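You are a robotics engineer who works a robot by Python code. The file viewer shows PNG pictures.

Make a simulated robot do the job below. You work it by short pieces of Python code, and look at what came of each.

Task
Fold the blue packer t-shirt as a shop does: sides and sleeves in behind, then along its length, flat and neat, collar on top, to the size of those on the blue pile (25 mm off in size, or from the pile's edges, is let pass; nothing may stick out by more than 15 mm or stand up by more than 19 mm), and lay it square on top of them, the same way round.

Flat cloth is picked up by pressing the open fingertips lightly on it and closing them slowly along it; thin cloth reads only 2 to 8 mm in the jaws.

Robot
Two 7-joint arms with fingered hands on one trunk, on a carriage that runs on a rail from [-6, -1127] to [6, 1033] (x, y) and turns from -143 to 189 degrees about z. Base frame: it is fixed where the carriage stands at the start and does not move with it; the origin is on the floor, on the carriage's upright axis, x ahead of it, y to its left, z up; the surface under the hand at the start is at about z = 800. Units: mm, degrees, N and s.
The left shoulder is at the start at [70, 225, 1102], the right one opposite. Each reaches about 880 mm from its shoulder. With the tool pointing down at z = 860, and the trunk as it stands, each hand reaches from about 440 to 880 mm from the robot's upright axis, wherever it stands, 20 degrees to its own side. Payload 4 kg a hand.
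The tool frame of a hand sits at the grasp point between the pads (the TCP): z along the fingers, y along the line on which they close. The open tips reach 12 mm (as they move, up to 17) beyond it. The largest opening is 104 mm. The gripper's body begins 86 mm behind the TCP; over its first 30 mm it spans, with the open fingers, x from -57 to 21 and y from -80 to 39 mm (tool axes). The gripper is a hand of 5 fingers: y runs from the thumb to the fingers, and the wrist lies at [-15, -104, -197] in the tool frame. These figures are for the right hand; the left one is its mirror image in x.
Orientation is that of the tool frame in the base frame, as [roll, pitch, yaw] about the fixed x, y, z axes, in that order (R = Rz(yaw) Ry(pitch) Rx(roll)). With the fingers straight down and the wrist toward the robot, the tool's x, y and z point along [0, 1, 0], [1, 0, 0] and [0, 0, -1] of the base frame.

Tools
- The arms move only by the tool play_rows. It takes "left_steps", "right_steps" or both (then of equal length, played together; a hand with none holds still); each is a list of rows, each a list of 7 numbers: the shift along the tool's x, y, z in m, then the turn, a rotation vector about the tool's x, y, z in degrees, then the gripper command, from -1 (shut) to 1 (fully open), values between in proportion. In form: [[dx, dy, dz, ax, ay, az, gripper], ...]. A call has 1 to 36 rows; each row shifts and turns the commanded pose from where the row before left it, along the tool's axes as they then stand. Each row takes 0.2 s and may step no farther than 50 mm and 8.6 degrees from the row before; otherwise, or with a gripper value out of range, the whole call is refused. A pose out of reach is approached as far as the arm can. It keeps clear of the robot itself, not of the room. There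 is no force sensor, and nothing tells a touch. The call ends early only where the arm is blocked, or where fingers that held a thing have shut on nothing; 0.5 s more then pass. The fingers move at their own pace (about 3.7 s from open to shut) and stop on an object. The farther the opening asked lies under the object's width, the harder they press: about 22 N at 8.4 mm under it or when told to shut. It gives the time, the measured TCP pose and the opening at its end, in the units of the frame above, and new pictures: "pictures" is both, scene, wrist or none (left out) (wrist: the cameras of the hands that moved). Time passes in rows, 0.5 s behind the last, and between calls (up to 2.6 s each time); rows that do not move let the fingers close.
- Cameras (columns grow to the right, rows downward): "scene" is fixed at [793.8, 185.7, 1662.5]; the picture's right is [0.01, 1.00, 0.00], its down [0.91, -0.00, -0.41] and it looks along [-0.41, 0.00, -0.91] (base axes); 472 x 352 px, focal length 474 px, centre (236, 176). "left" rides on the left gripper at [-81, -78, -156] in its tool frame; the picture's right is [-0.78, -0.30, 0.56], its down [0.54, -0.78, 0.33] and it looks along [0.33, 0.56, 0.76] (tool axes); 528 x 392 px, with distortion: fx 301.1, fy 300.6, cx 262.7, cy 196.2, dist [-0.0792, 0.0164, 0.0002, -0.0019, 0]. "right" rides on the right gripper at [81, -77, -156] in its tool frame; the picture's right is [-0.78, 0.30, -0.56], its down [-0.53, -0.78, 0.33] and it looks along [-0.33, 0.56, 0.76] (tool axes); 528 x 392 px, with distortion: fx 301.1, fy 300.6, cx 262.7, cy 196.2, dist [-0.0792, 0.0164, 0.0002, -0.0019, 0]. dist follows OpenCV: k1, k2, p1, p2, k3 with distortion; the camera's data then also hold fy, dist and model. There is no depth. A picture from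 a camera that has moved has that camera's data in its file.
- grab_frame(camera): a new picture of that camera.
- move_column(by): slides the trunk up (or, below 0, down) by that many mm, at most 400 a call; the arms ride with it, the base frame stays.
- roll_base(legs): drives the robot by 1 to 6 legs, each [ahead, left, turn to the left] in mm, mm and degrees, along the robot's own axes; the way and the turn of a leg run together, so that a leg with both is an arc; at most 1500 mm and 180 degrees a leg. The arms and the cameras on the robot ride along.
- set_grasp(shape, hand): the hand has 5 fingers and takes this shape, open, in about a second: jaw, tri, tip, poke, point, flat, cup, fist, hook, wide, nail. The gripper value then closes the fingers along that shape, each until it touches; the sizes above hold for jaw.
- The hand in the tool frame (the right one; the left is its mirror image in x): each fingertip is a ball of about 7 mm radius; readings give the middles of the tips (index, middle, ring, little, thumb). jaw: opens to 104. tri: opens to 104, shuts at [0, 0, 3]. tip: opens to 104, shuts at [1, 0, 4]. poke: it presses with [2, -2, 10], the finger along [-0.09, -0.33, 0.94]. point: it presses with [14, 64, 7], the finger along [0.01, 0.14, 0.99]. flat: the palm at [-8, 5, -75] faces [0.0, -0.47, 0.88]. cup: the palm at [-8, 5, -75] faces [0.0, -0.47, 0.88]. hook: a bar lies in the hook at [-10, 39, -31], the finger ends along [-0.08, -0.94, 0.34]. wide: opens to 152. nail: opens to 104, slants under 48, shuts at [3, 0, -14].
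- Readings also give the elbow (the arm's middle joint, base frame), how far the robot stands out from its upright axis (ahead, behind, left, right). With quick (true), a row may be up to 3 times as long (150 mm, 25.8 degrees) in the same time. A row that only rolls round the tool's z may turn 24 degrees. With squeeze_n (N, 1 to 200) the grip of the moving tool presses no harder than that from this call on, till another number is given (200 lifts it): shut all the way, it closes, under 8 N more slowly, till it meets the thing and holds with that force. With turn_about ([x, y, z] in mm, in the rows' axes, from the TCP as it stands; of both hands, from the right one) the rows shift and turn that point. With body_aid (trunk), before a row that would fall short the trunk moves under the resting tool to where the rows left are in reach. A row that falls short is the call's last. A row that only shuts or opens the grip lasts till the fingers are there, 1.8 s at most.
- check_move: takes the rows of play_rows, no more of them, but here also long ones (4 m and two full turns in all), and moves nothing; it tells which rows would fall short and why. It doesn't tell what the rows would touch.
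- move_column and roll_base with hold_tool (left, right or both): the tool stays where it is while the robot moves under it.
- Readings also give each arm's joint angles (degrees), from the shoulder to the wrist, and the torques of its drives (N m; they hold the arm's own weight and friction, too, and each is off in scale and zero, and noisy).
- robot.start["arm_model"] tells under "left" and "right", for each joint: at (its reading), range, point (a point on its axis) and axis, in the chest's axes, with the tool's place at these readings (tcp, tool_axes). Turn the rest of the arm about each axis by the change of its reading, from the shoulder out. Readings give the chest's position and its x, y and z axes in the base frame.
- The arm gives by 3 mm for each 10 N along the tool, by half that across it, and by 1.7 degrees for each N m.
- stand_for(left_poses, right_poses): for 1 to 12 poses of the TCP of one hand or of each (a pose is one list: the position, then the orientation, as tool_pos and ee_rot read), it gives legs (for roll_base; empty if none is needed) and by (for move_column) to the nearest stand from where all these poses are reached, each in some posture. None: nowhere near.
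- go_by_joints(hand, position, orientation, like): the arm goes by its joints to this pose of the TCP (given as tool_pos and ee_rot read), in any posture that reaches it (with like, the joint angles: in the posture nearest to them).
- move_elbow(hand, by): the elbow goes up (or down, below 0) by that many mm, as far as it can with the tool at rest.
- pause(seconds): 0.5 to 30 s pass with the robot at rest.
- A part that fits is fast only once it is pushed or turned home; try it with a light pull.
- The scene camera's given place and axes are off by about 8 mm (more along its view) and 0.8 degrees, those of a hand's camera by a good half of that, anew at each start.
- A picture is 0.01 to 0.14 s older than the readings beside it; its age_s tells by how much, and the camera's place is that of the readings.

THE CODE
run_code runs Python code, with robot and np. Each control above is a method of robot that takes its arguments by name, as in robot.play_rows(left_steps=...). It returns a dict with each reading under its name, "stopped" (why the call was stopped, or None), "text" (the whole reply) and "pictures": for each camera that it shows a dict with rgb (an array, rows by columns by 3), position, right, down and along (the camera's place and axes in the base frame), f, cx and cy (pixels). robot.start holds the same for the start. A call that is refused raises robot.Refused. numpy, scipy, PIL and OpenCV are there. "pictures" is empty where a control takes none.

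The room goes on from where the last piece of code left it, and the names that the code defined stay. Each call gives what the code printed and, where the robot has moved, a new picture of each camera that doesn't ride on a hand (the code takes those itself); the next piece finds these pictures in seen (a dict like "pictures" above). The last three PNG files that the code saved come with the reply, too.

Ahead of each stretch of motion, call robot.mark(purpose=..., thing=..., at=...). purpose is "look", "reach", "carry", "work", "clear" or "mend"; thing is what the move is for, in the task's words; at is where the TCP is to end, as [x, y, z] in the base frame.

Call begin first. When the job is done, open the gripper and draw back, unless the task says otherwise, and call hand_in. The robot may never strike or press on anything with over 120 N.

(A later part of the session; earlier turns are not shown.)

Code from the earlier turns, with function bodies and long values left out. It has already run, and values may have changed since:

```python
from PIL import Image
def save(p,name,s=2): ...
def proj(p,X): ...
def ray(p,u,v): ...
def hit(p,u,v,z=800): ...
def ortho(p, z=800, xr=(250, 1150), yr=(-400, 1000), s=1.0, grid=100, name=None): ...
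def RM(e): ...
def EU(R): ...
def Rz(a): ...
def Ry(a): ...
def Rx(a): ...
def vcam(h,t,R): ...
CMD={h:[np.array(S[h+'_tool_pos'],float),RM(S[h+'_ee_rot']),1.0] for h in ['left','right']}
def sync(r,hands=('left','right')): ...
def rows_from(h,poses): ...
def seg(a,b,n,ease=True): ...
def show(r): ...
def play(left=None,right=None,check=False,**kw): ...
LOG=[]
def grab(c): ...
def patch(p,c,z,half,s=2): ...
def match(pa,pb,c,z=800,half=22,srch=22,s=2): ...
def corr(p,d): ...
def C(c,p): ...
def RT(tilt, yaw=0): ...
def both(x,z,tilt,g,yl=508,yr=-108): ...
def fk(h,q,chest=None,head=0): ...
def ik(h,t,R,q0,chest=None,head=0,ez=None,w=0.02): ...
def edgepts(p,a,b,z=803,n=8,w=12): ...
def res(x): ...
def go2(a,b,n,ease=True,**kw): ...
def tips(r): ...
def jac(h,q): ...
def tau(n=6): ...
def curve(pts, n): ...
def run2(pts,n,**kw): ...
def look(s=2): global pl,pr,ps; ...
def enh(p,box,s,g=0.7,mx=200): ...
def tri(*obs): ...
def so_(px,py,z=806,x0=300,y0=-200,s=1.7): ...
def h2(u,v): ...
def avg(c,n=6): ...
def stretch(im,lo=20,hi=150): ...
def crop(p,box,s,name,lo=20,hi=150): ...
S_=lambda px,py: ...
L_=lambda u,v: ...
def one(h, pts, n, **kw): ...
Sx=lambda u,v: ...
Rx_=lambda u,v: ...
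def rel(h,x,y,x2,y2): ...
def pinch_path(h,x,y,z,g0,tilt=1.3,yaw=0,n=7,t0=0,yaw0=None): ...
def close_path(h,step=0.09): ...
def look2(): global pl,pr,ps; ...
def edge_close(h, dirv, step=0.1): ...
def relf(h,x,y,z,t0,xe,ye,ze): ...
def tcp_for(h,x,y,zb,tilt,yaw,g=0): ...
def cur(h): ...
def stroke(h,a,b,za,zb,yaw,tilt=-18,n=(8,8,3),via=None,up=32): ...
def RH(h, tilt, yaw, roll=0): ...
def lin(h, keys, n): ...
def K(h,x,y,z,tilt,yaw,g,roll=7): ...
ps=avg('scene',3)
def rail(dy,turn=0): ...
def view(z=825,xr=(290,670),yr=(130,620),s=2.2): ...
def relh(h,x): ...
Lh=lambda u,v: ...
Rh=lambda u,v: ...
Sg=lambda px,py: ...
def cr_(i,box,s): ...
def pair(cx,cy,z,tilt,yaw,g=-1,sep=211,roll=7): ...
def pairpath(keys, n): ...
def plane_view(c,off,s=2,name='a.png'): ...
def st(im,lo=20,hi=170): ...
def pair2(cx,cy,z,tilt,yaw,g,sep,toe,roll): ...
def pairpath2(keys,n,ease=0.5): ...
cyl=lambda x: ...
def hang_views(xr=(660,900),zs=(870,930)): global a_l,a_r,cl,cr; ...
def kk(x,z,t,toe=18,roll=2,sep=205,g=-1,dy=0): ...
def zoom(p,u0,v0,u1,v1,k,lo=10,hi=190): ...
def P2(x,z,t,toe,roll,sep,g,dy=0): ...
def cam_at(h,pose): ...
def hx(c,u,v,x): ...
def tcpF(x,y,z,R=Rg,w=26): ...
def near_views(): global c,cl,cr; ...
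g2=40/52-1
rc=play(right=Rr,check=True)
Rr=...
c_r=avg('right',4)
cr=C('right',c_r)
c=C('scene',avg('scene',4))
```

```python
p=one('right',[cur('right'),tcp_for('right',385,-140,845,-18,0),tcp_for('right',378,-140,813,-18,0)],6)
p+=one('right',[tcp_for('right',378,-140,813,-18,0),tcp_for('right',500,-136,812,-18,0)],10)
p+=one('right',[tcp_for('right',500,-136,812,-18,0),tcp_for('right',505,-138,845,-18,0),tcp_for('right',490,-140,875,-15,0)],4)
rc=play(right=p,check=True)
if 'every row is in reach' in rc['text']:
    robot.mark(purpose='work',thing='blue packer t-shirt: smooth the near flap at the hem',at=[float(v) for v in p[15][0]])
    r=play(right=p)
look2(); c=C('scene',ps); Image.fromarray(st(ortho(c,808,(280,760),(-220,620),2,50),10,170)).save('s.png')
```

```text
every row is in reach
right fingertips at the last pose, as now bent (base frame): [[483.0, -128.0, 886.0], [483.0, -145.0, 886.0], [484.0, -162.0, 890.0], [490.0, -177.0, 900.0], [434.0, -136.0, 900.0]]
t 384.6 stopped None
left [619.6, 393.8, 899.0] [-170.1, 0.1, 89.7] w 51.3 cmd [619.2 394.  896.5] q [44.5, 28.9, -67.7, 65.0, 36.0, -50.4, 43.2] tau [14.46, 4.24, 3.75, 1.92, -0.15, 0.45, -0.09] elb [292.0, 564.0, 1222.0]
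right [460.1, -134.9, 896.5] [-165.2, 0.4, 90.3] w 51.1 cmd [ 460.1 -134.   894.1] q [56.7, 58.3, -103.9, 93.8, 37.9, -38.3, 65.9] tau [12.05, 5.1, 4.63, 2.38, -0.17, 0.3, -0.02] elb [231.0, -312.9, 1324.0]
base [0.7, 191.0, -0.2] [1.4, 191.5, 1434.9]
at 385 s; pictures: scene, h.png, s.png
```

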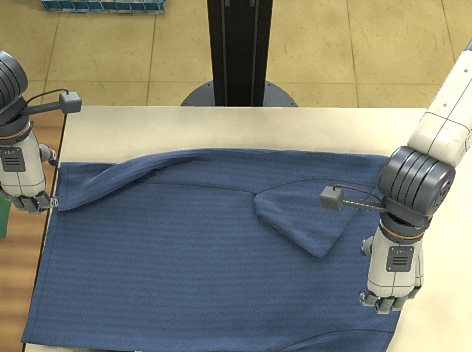

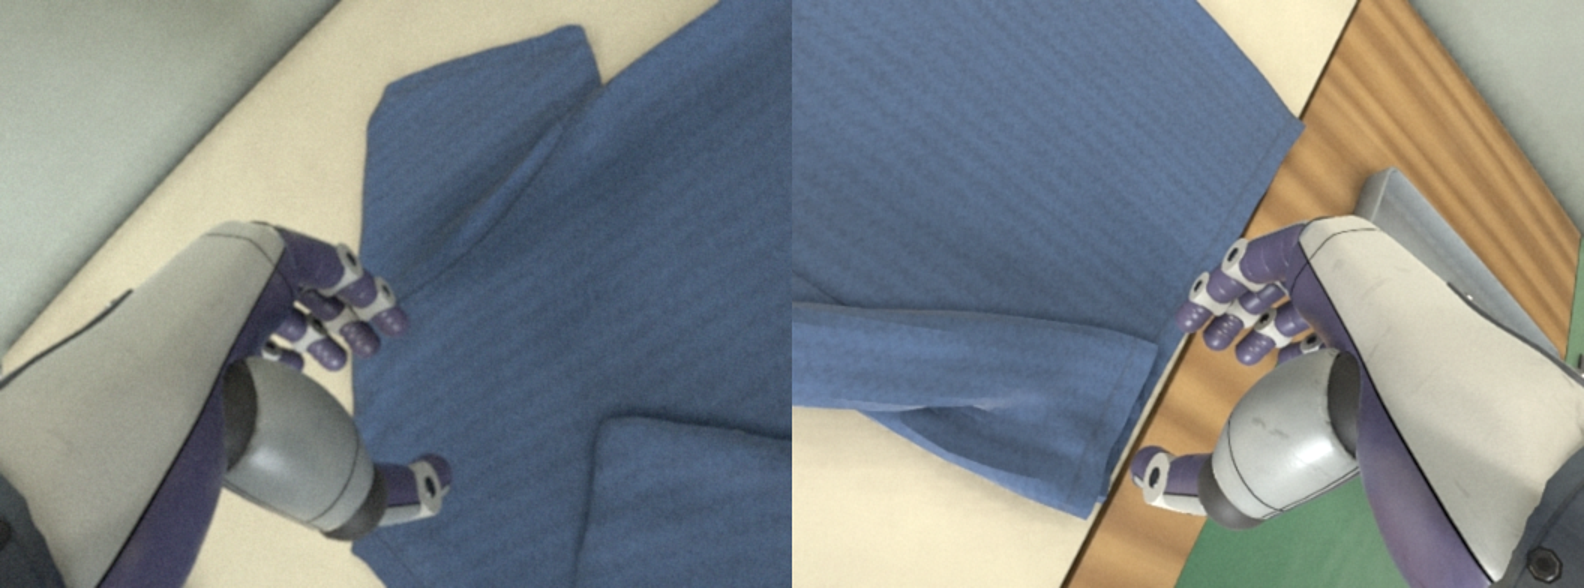

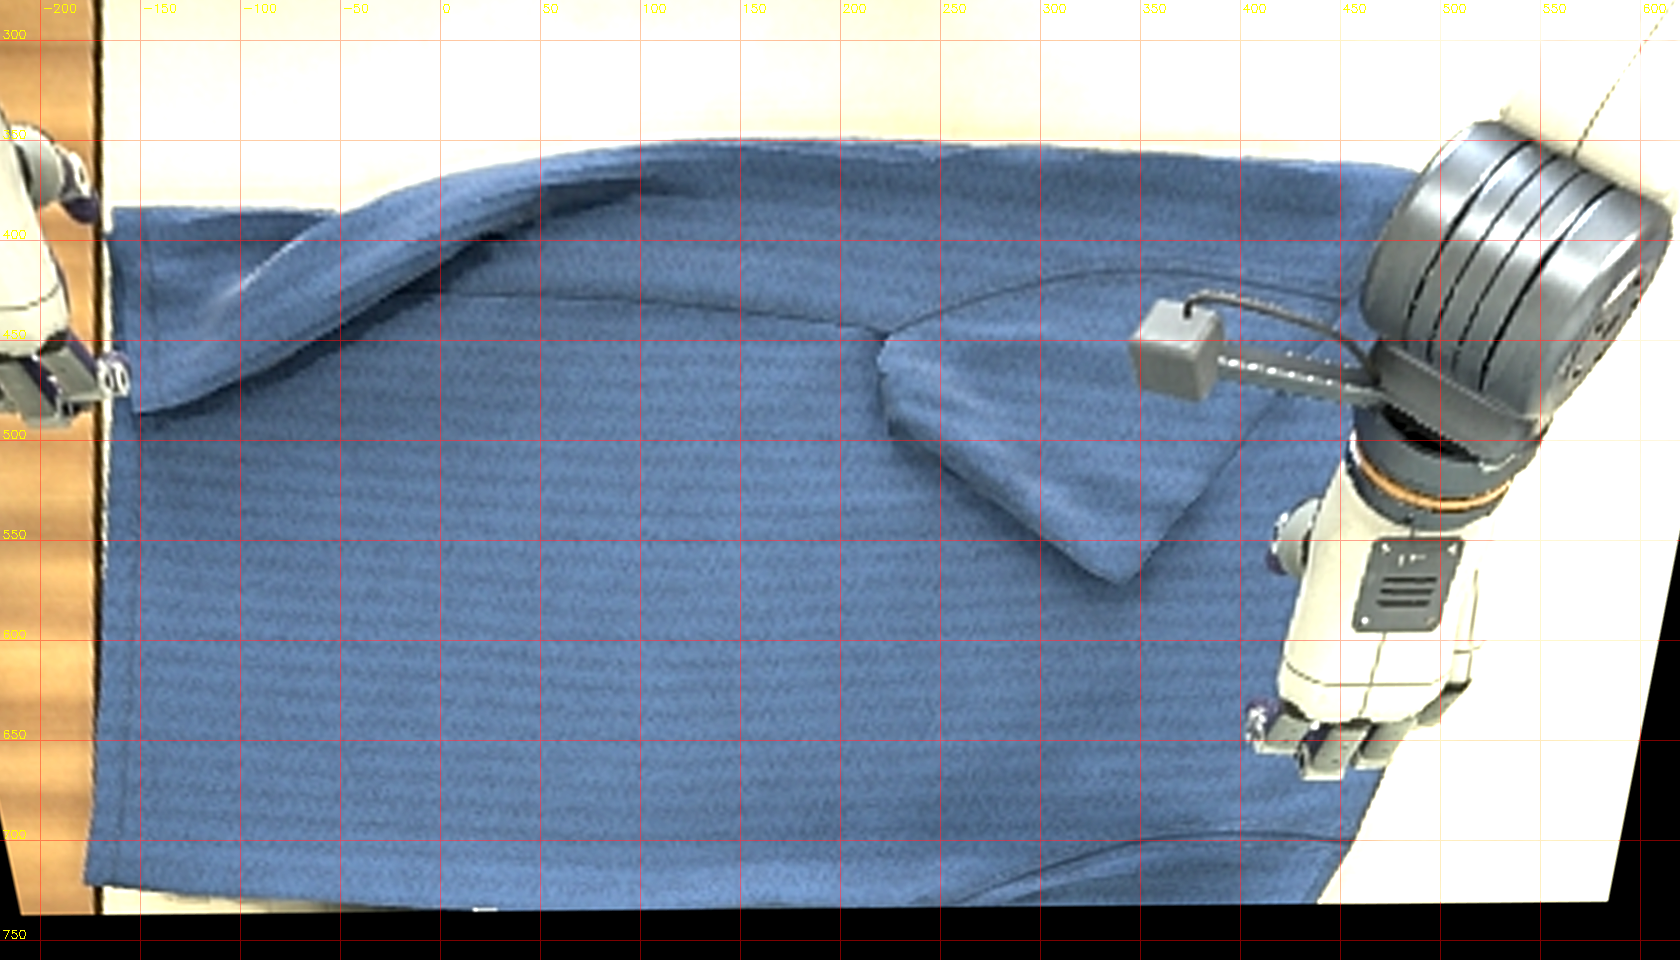

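```python
g2=44/52-1
Rr=lin('right',[K('right',472,-130,858,-8,0,g2,0),K('right',472,-128,825,-4,0,g2,0)],6)
Rr+=[K('right',472-i*0.6,-128,825,-4,0,g,0) for i,g in enumerate(list(np.linspace(g2,-1,9)[1:])+[-1,-1,-1])]
robot.mark(purpose='mend',thing='blue packer t-shirt: near flap at the hem',at=[460,-135,868])
r=play(right=Rr)
Rr=lin('right',[K('right',455,-131,850,8,0,-1,0),K('right',452,-136,872,30,0,-1,0)],8)
r=play(right=Rr)
look2(); c=C('scene',ps); Image.fromarray(st(ortho(c,808,(280,760),(-220,620),2,50),10,170)).save('s.png')
```

```text
t 390.8 stopped None
left [619.6, 393.8, 898.9] [-170.1, 0.1, 89.7] w 51.3 cmd [619.2 394.  896.5] q [44.5, 28.9, -67.7, 65.0, 36.0, -50.4, 43.2] tau [14.47, 4.45, 3.7, 2.0, -0.11, 0.46, -0.11] elb [292.0, 564.0, 1222.0]
right [466.4, -128.4, 826.7] [-176.2, 0.2, 90.4] w 2.1 cmd [ 466. -128.  825.] q [39.0, 52.6, -93.0, 83.9, 6.5, -31.2, 85.7] tau [10.37, 7.57, 3.87, 2.92, -0.3, 0.01, -0.01] elb [210.0, -292.0, 1261.0]
base [0.7, 191.0, -0.2] [1.4, 191.6, 1434.9]
t 392.2 stopped stopped in row 5 (right hand): the held thing left the tool; the commanded pose is now the measured one
left [619.5, 393.9, 899.0] [-170.1, 0.1, 89.7] w 51.3 cmd [619.2 394.  896.5] q [44.5, 28.9, -67.7, 65.1, 36.0, -50.4, 43.2] tau [14.47, 4.32, 3.65, 1.97, -0.17, 0.42, -0.09] elb [292.0, 564.0, 1221.0]
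right [453.6, -133.6, 862.1] [164.4, 0.1, 90.3] w 0.0 cmd [ 452. -136.  872.] q [20.7, 57.9, -78.2, 92.8, -37.3, -37.7, 114.0] tau [7.07, 9.09, 3.32, 4.06, -0.56, -0.4, -0.04] elb [144.0, -311.0, 1252.0]
base [0.7, 191.0, -0.2] [1.1, 191.5, 1434.8]
at 394 s; pictures: scene, h.png, s.png
```

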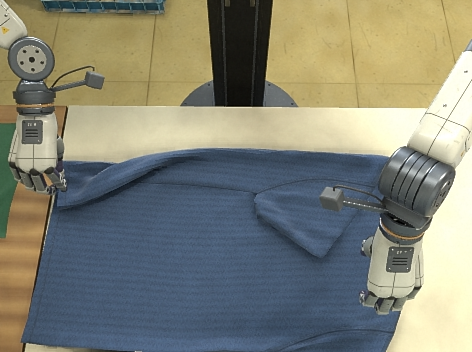

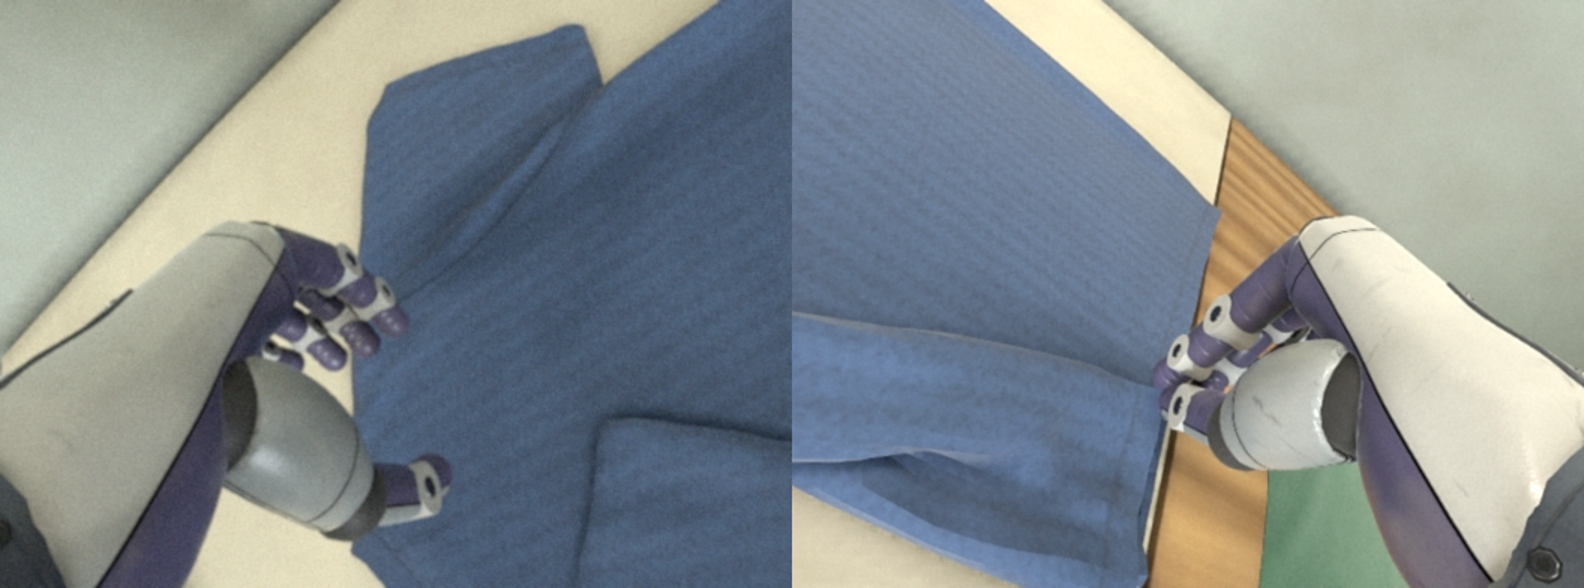

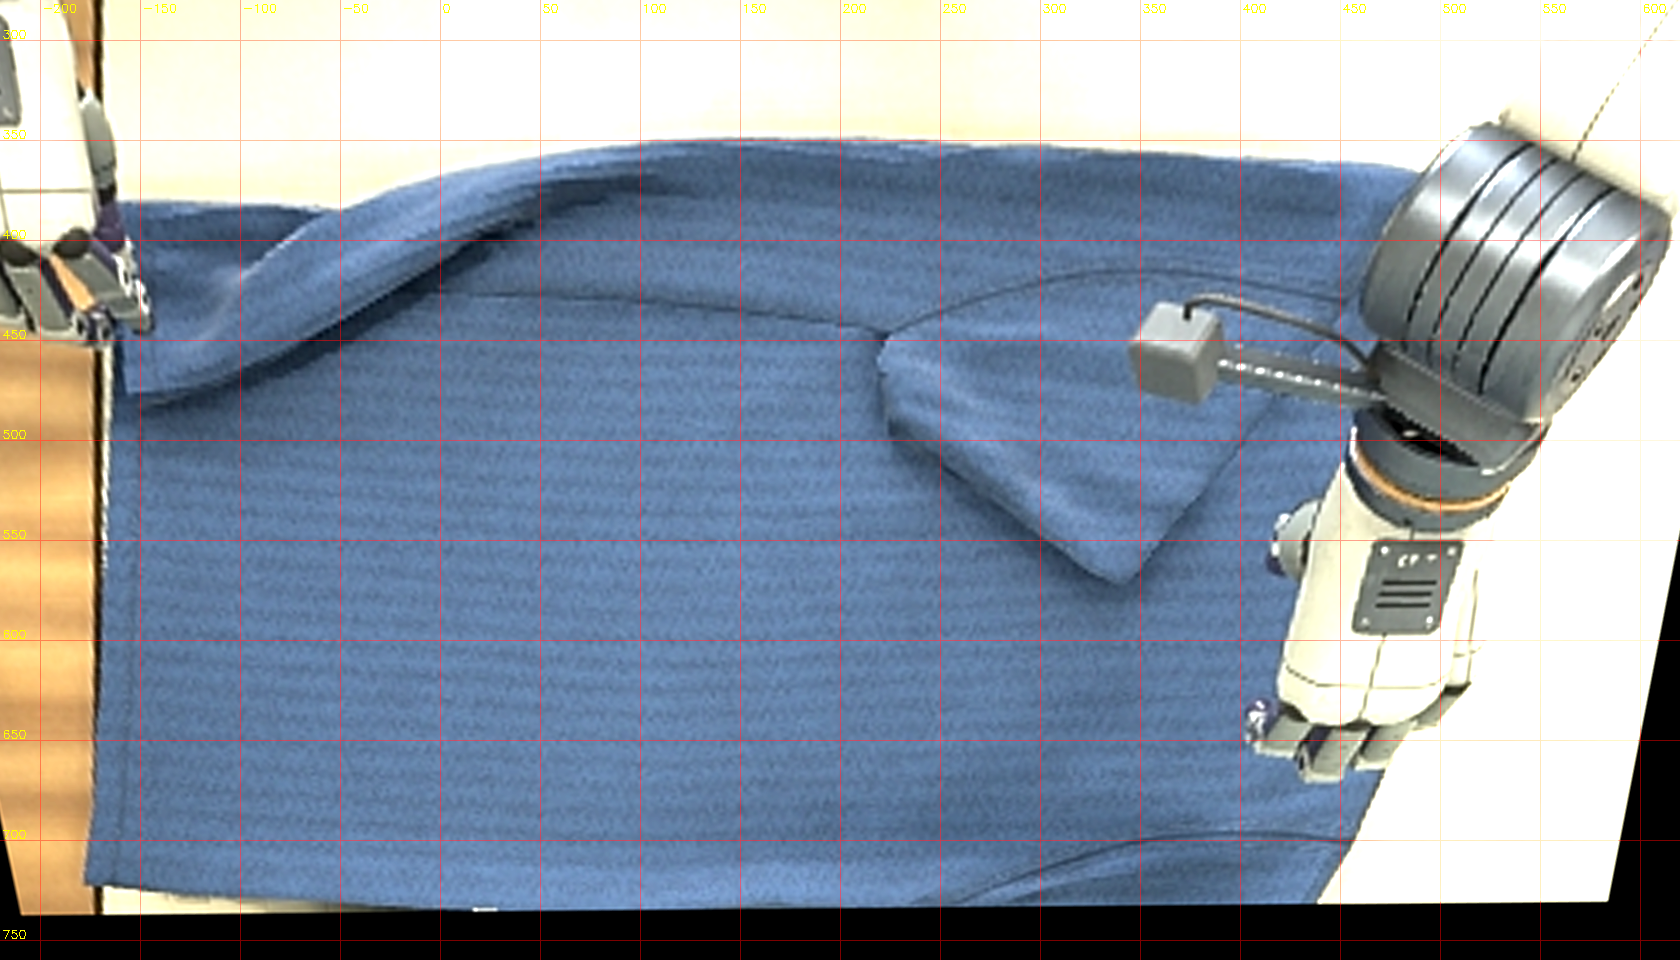

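```python
sync(r,('right',)); CMD['right'][2]=-1
p=one('right',[cur('right'),tcp_for('right',478,-134,850,-8,0,-0.4),tcp_for('right',468,-134,830,-18,0,0)],9)
p+=one('right',[tcp_for('right',468,-134,830,-18,0),tcp_for('right',467,-134,810,-18,0)],4)
p+=one('right',[tcp_for('right',467,-134,810,-18,0),tcp_for('right',395,-137,810.5,-18,0)],9)
p+=one('right',[tcp_for('right',395,-137,810.5,-18,0),tcp_for('right',398,-138,840,-18,0),tcp_for('right',425,-142,868,-15,0)],5)
rc=play(right=p,check=True)
if 'every row is in reach' in rc['text']:
    robot.mark(purpose='mend',thing='blue packer t-shirt: near flap at the hem',at=[float(v) for v in p[21][0]])
    r=play(right=p)
def hem_views():
    global cr,c
    look2(); c_r=avg('right',3); cr=C('right',c_r); c=C('scene',avg('scene',3)); print(np.round(cr['position']))
    Image.fromarray(np.vstack([np.hstack([st(ortho(cc,z,(320,520),(-190,110),2.7,25),10,170) for cc in (cr,c)]) for z in (810,)])).save('s.png')
hem_views()
```

```text
every row is in reach
right fingertips at the last pose, as now bent (base frame): [[396.0, -129.0, 883.0], [397.0, -147.0, 883.0], [399.0, -164.0, 886.0], [404.0, -179.0, 897.0], [389.0, -138.0, 886.0]]
t 402.2 stopped None
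left [619.8, 393.8, 898.8] [-170.1, 0.1, 89.7] w 51.3 cmd [619.2 394.  896.5] q [44.5, 28.9, -67.7, 65.0, 36.0, -50.4, 43.2] tau [14.5, 4.57, 3.7, 1.92, -0.11, 0.45, -0.12] elb [292.0, 564.0, 1222.0]
right [395.7, -136.2, 887.5] [-165.0, 0.0, 90.0] w 52.2 cmd [ 395.1 -136.   887.1] q [44.7, 64.3, -96.3, 102.4, 26.9, -40.2, 71.7] tau [9.58, 7.32, 4.66, 3.21, -0.22, 0.09, 0.03] elb [185.0, -332.0, 1316.0]
base [0.7, 191.0, -0.2] [1.6, 191.6, 1434.9]
[ 364.  -56. 1059.]
at 402 s; pictures: scene, h.png, s.png
```

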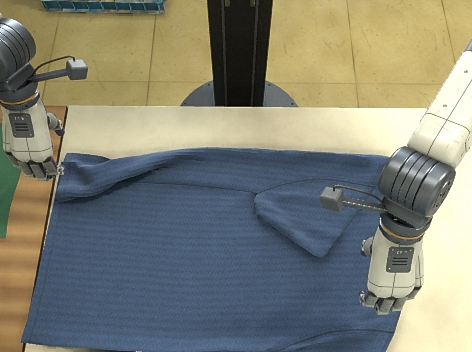

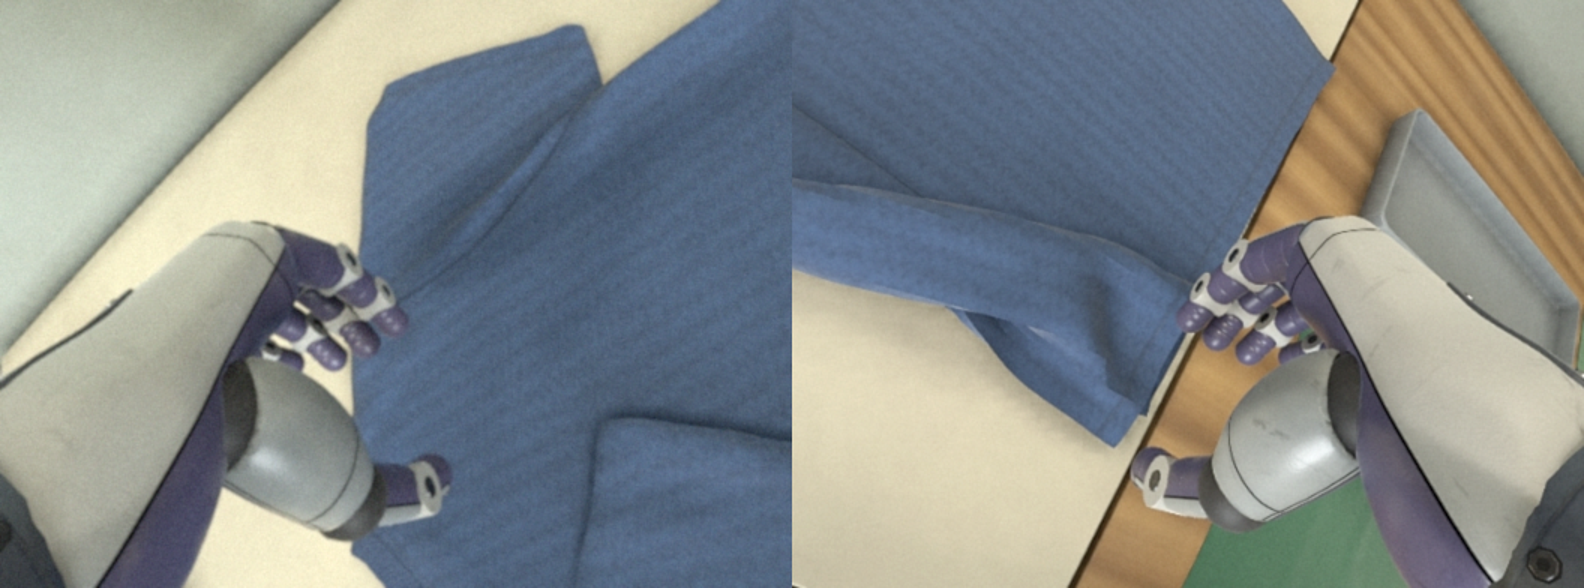

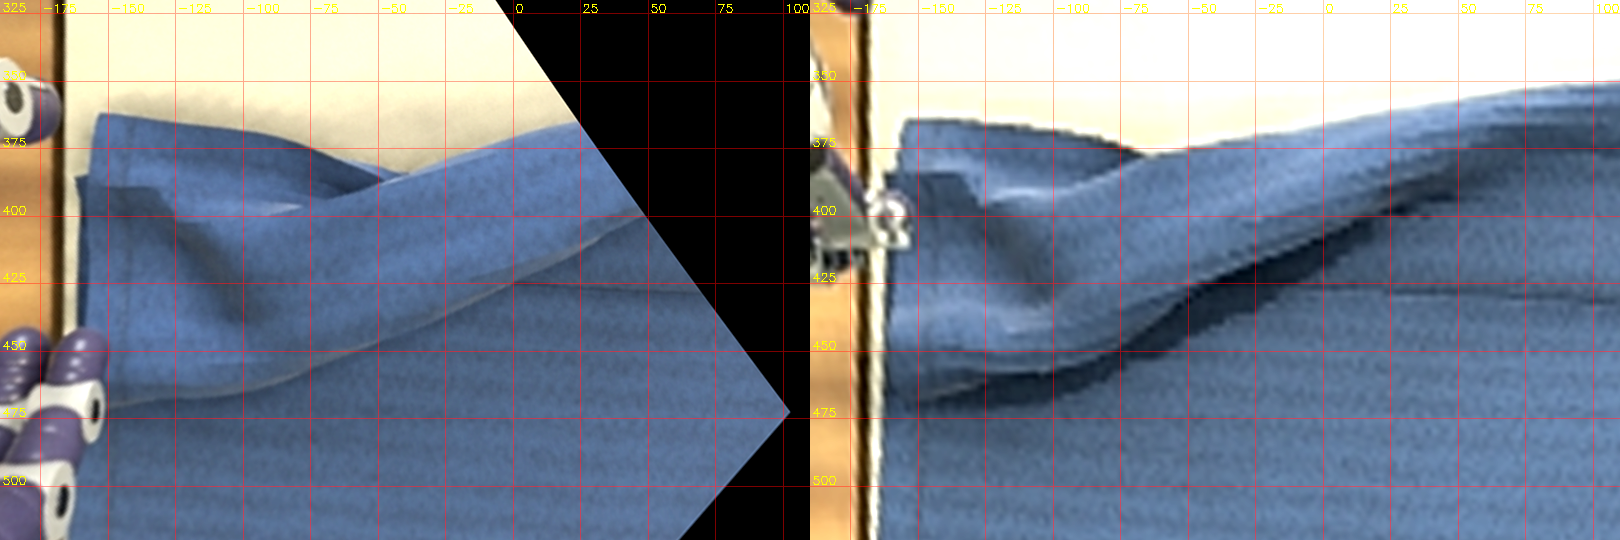

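```python
p=one('right',[cur('right'),tcp_for('right',452,-124,840,-18,0),tcp_for('right',454,-122,809,-18,0)],7)
p+=one('right',[tcp_for('right',454,-122,809,-18,0),tcp_for('right',385,-124,809,-18,0)],9)
p+=one('right',[tcp_for('right',385,-124,809,-18,0),tcp_for('right',388,-122,840,-18,0),tcp_for('right',420,-120,868,-15,0)],5)
robot.mark(purpose='mend',thing='blue packer t-shirt: near flap at the hem',at=[float(v) for v in p[15][0]])
r=play(right=p); hem_views()
```

```text
t 406.9 stopped None
left [619.7, 393.8, 898.9] [-170.1, 0.1, 89.7] w 51.3 cmd [619.2 394.  896.5] q [44.5, 28.9, -67.7, 65.0, 36.0, -50.4, 43.2] tau [14.48, 4.48, 3.69, 1.98, -0.12, 0.44, -0.12] elb [292.0, 564.0, 1222.0]
right [390.3, -113.3, 887.2] [-165.1, -0.1, 89.9] w 51.8 cmd [ 390.1 -114.   887.1] q [42.7, 62.6, -94.5, 104.4, 24.5, -43.7, 74.0] tau [8.47, 6.86, 4.84, 3.71, -0.34, 0.01, 0.07] elb [188.0, -326.0, 1306.0]
base [0.7, 191.0, -0.2] [1.5, 191.6, 1434.9]
[ 358.  -33. 1059.]
at 407 s; pictures: scene, h.png, s.png
```

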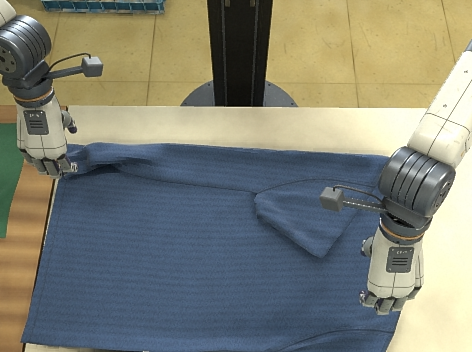

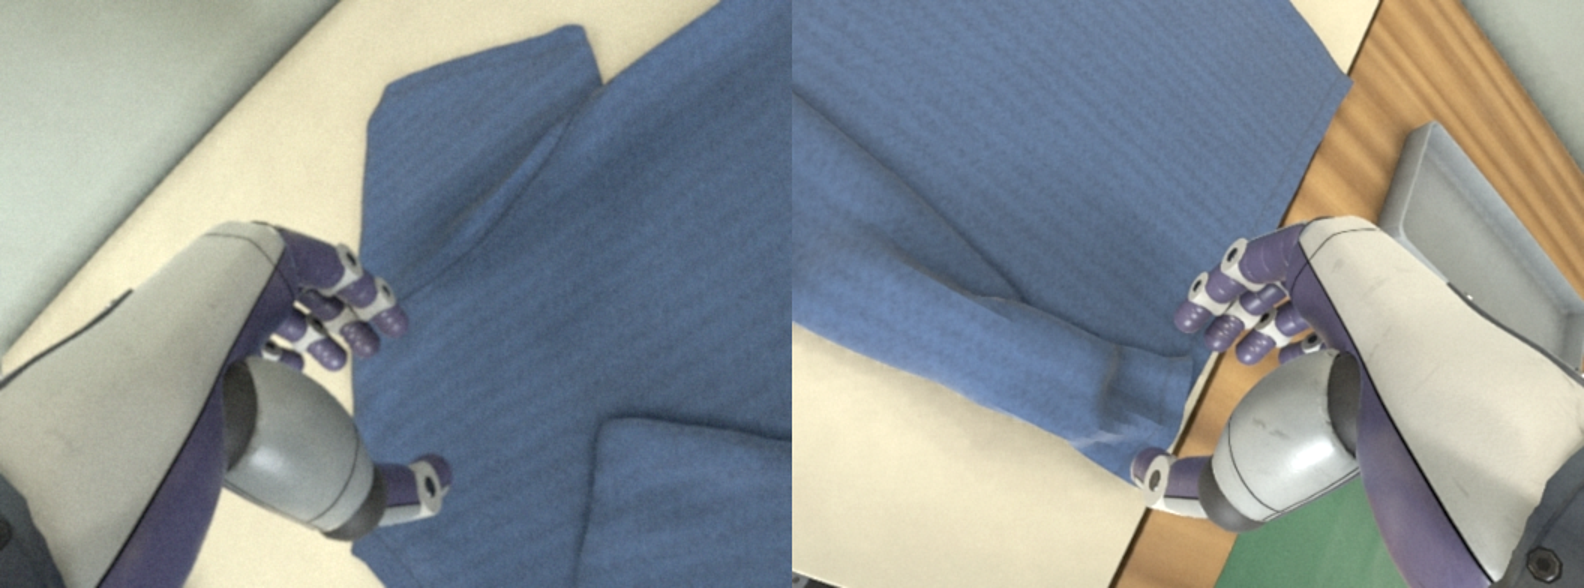

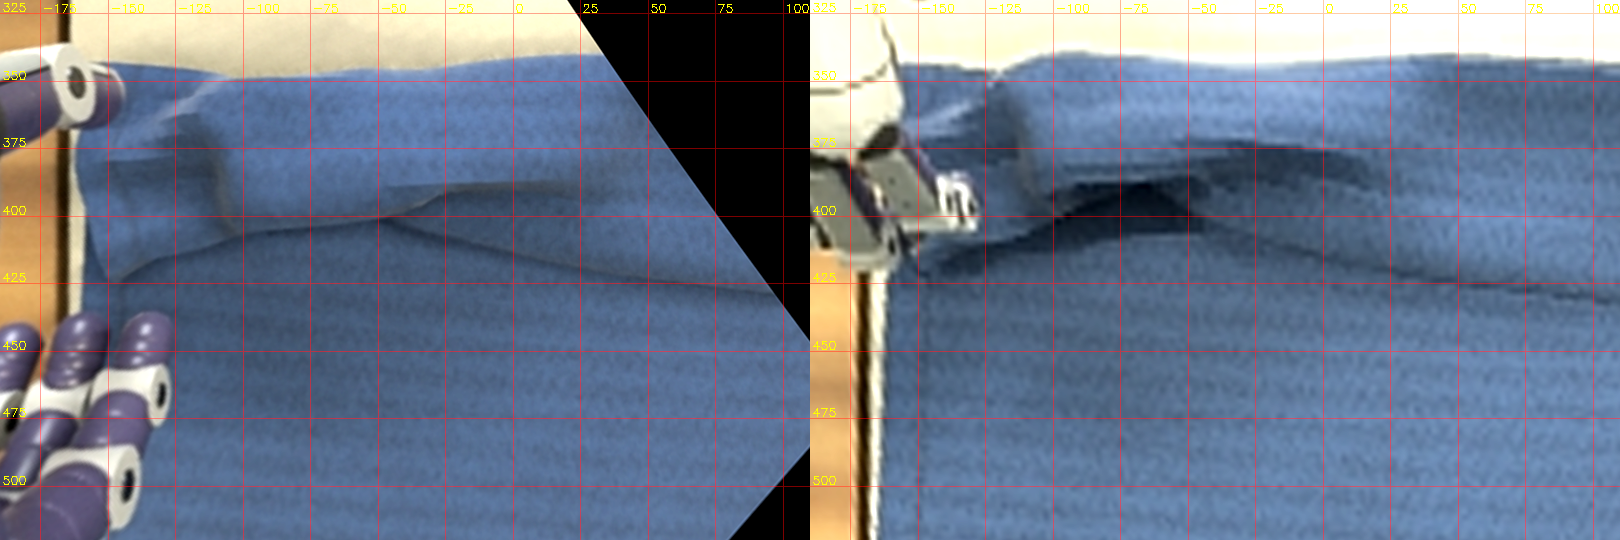

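```python
p=one('right',[cur('right'),tcp_for('right',385,-20,872,-17,45),tcp_for('right',374,55,838,-18,75),tcp_for('right',373,50,812,-18,78)],13)
p+=one('right',[tcp_for('right',373,50,812,-18,78),tcp_for('right',375,-152,810.5,-18,78)],13)
p+=one('right',[tcp_for('right',375,-152,810.5,-18,78),tcp_for('right',382,-158,842,-18,72),tcp_for('right',440,-150,872,-14,35),tcp_for('right',490,-145,885,-10,5)],10)
rc=play(right=p,check=True)
if 'every row is in reach' in rc['text']:
    robot.mark(purpose='work',thing='blue packer t-shirt: smooth the near flap',at=[float(v) for v in p[25][0]])
    r=play(right=p); hem_views()
    Image.fromarray(st(ortho(c,808,(280,760),(-220,620),2,50),10,170)).save('a.png')
```

```text
every row is in reach
right fingertips at the last pose, as now bent (base frame): [[490.0, -132.0, 892.0], [491.0, -150.0, 892.0], [494.0, -167.0, 896.0], [500.0, -181.0, 907.0], [425.0, -145.0, 904.0]]
Traceback (most recent call last):
  File "code128", line 7, in <module>
    r=play(right=p); hem_views()
  File "code4", line 33, in play
    r=robot.play_rows(**a,**kw); ST['r']=r
Refused: row 30 steps farther than a row can; nothing moved
at 407 s; pictures: scene
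```

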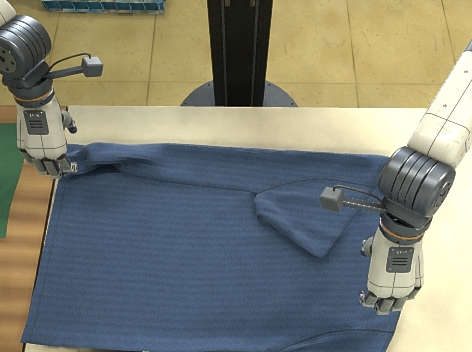

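```python
print(CMD)
print(len(p), np.round(np.array(p[0][0]),1) if hasattr(p,'__len__') else p)
for i,q in enumerate(p): print(i, np.round(q[0],1), q[2])
```

```text
{'left': [array([619.18074461, 394.        , 896.4959727 ]), array([[ 0.        ,  0.98480775, -0.17364818],
       [ 1.        ,  0.        ,  0.        ],
       [ 0.        , -0.17364818, -0.98480775]]), 0.0], 'right': [array([ 390.12564974, -114.        ,  887.14591275]), array([[ 0.        ,  0.96592583, -0.25881905],
       [ 1.        ,  0.        ,  0.        ],
       [ 0.        , -0.25881905, -0.96592583]]), 0.0]}
36 [ 385.8 -107.2  888.4]
0 [ 385.8 -107.2  888.4] 0.0
1 [380.3 -98.2 889.7] 0.0
2 [374.2 -87.2 890.8] 0.0
3 [368.4 -74.5 891.6] 0.0
4 [363.5 -60.7 892. ] 0.0
5 [360.5 -45.9 892.2] 0.0
6 [360.  -30.2 891.8] 0.0
7 [360.  -10.4 887.7] 0.0
8 [360.2   8.9 880.1] 0.0
9 [360.4  22.6 870.5] 0.0
10 [360.6  28.2 860.5] 0.0
11 [360.8  26.7 847.3] 0.0
12 [361.1  22.7 832.7] 0.0
13 [361.2  13.2 832.6] 0.0
14 [3.613e+02 7.000e-01 8.325e+02] 0.0
15 [361.4 -14.3 832.4] 0.0
16 [361.6 -31.2 832.3] 0.0
17 [361.8 -49.5 832.2] 0.0
18 [362.  -68.6 832. ] 0.0
19 [362.2 -88.  831.9] 0.0
20 [ 362.3 -107.1  831.7] 0.0
21 [ 362.5 -125.4  831.6] 0.0
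22 [ 362.7 -142.4  831.5] 0.0
23 [ 362.8 -157.3  831.4] 0.0
24 [ 363.  -169.8  831.3] 0.0
25 [ 363.1 -179.3  831.2] 0.0
26 [ 364.2 -182.1  846.7] 0.0
27 [ 367.2 -183.9  862.5] 0.0
28 [ 373.7 -182.   872.2] 0.0
29 [ 385.1 -176.3  880.1] 0.0
30 [ 399.4 -168.6  886.3] 0.0
31 [ 413.5 -161.6  891.2] 0.0
32 [ 426.9 -155.6  895.4] 0.0
33 [ 439.6 -150.   898.5] 0.0
34 [ 450.5 -145.2  900.5] 0.0
35 [ 458.8 -141.7  901.5] 0.0
at 407 s; pictures: none, as the robot has not moved
```

```python
robot.mark(purpose='work',thing='near side fold of the blue t-shirt',at=[363,-180,860])
r=play(right=p[:28])
print(cur('right'))
p2=one('right',[cur('right'),[400,-168,890,-17,45,0],[458,-142,902,-15,5,0]],13)
robot.mark(purpose='clear',thing='blue t-shirt',at=[458,-142,902])
r=play(right=p2)
look2()
c=C('scene',avg('scene',3))
Image.fromarray(st(ortho(c,803,(300,760),(-220,600),1.7,50),10,190)).save('o.png')
```

```text
t 412.9 stopped None
left [619.6, 393.9, 898.8] [-170.1, 0.1, 89.7] w 51.3 cmd [619.2 394.  896.5] q [44.5, 28.9, -67.7, 65.1, 36.0, -50.4, 43.2] tau [14.6, 4.92, 3.68, 2.11, -0.11, 0.43, -0.1] elb [292.0, 564.0, 1221.0]
right [367.3, -183.8, 862.6] [-162.1, 0.2, 162.0] w 51.5 cmd [ 367.2 -183.9  862.5] q [61.1, 62.9, -118.9, 88.8, 97.1, -22.4, -56.3] tau [10.05, 5.25, 3.6, 1.52, 0.06, 0.15, 0.05] elb [215.0, -329.0, 1344.0]
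base [0.7, 191.0, -0.2] [1.3, 191.8, 1434.5]
[np.float64(367.21205238527074), np.float64(-183.9140022075475), np.float64(862.5340878721524), np.float64(-18.000000000000004), np.float64(72.07501830152687), 0.0]
t 416.0 stopped None
left [619.8, 393.8, 898.7] [-170.1, 0.1, 89.7] w 51.3 cmd [619.2 394.  896.5] q [44.5, 28.9, -67.7, 65.0, 36.0, -50.3, 43.2] tau [14.55, 4.53, 3.72, 1.88, -0.09, 0.47, -0.13] elb [292.0, 564.0, 1222.0]
right [458.4, -142.0, 901.5] [-165.0, 0.0, 94.7] w 51.5 cmd [ 458. -142.  902.] q [54.5, 60.1, -100.3, 93.8, 41.7, -36.7, 56.3] tau [11.16, 6.13, 5.09, 2.67, -0.35, 0.24, 0.0] elb [220.0, -319.0, 1324.0]
base [0.7, 191.0, -0.2] [1.7, 191.7, 1435.1]
at 416 s; pictures: scene, h.png, s.png, o.png
```

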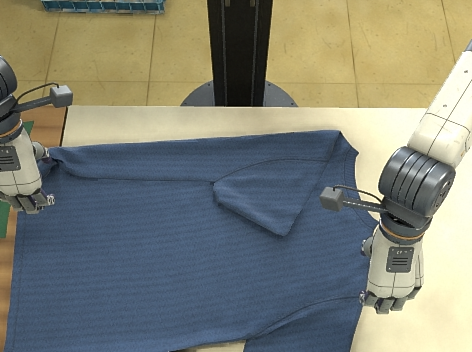

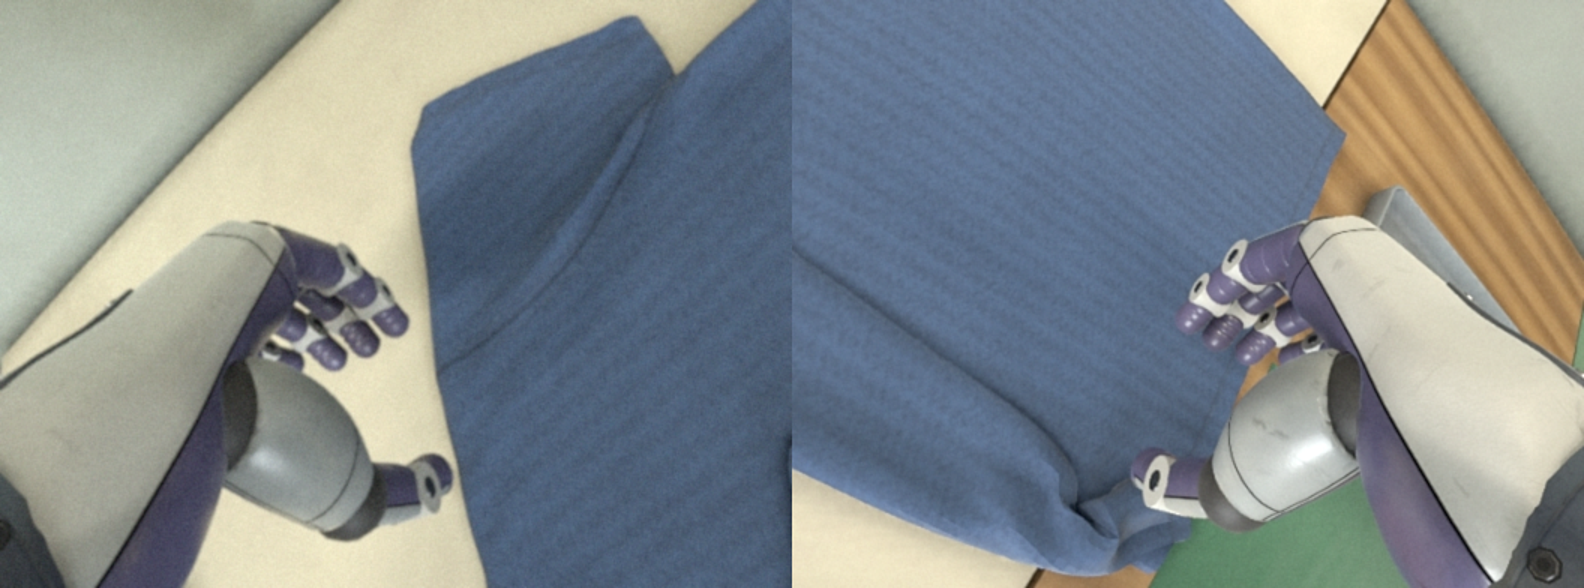

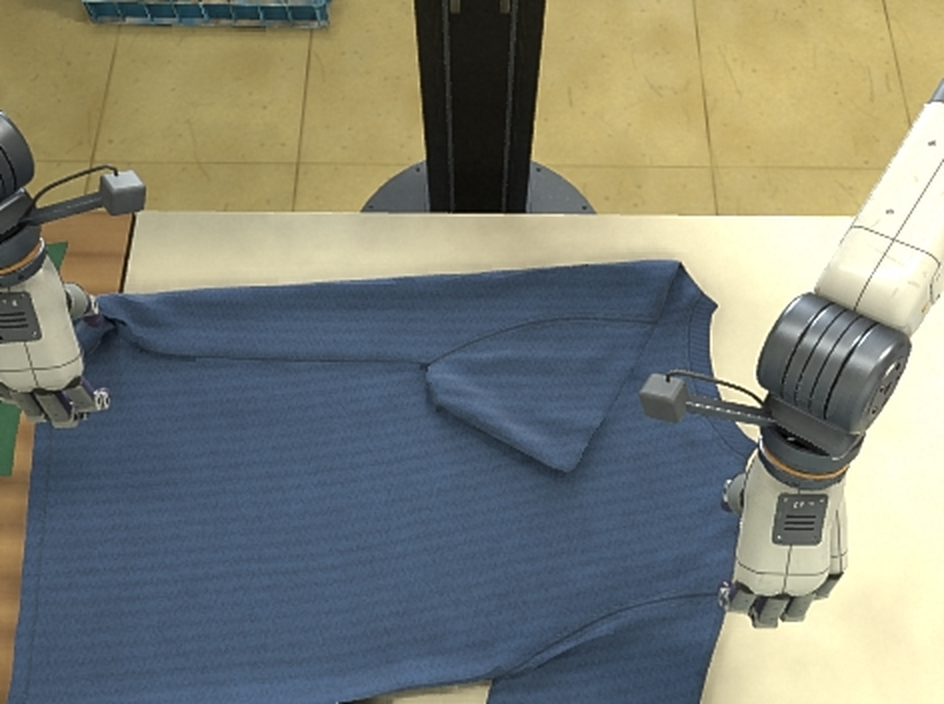

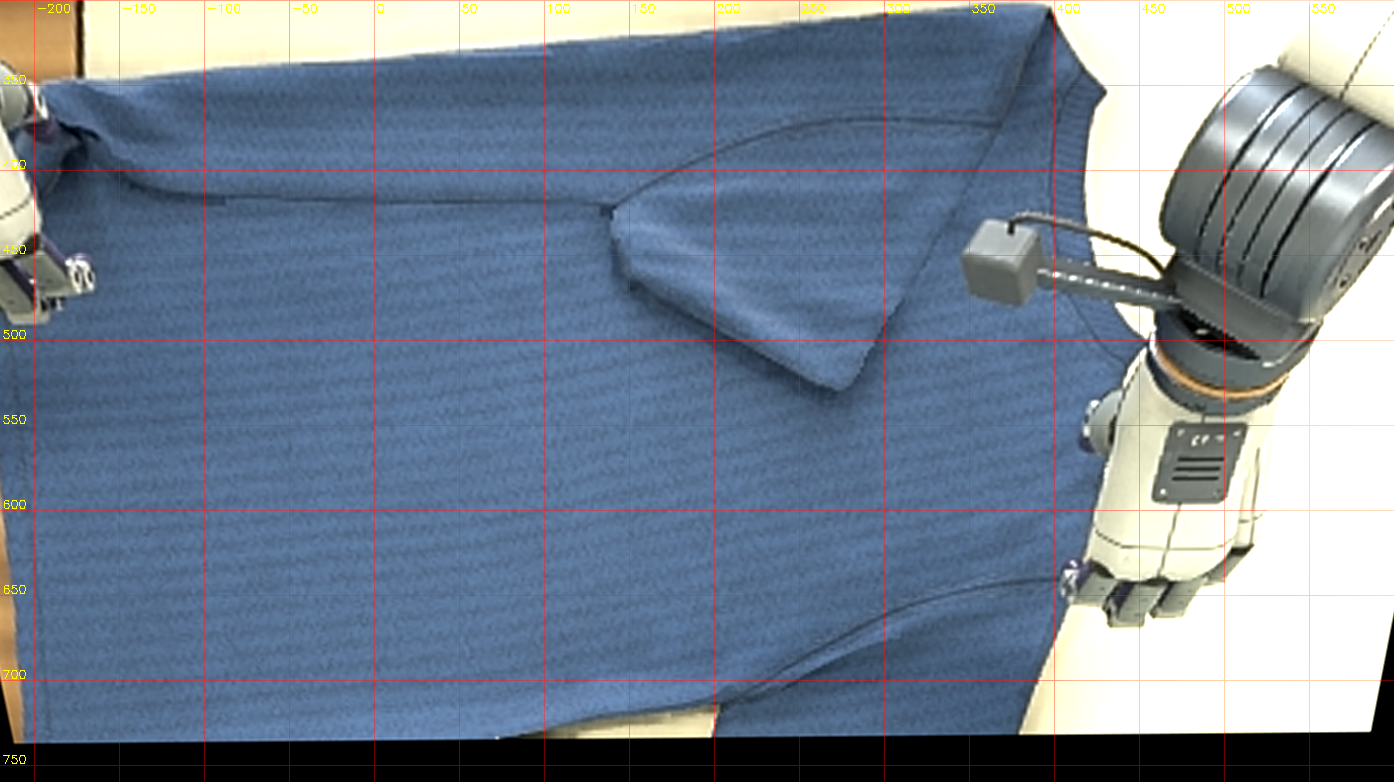

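```python
c_r=avg('right',4); cr=C('right',c_r); c_l=avg('left',4); cl=C('left',c_l)
print(np.round(cr['position']),np.round(cl['position']))
Image.fromarray(st(ortho(cr,806,(280,800),(-330,120),2.2,50),10,200)).save('a.png')
Image.fromarray(st(ortho(cl,804,(480,950),(60,560),2.0,50),10,200)).save('b.png')
im=st(c_r['rgb'],10,200)[230:392,80:380]
Image.fromarray(im).resize((1500,810),Image.BICUBIC).save('c.png')
print(len(LOG),[l[0] for l in LOG[-30:]])
```

```text
[ 420.  -64. 1073.] [ 573.  312. 1065.]
218 ['left', 'right', 'scene', 'left', 'right', 'scene', 'left', 'right', 'scene', 'left', 'right', 'scene', 'left', 'right', 'scene', 'left', 'right', 'scene', 'left', 'right', 'scene', 'left', 'right', 'scene', 'left', 'right', 'scene', 'left', 'right', 'scene']
at 416 s; pictures: a.png, b.png, c.png
```

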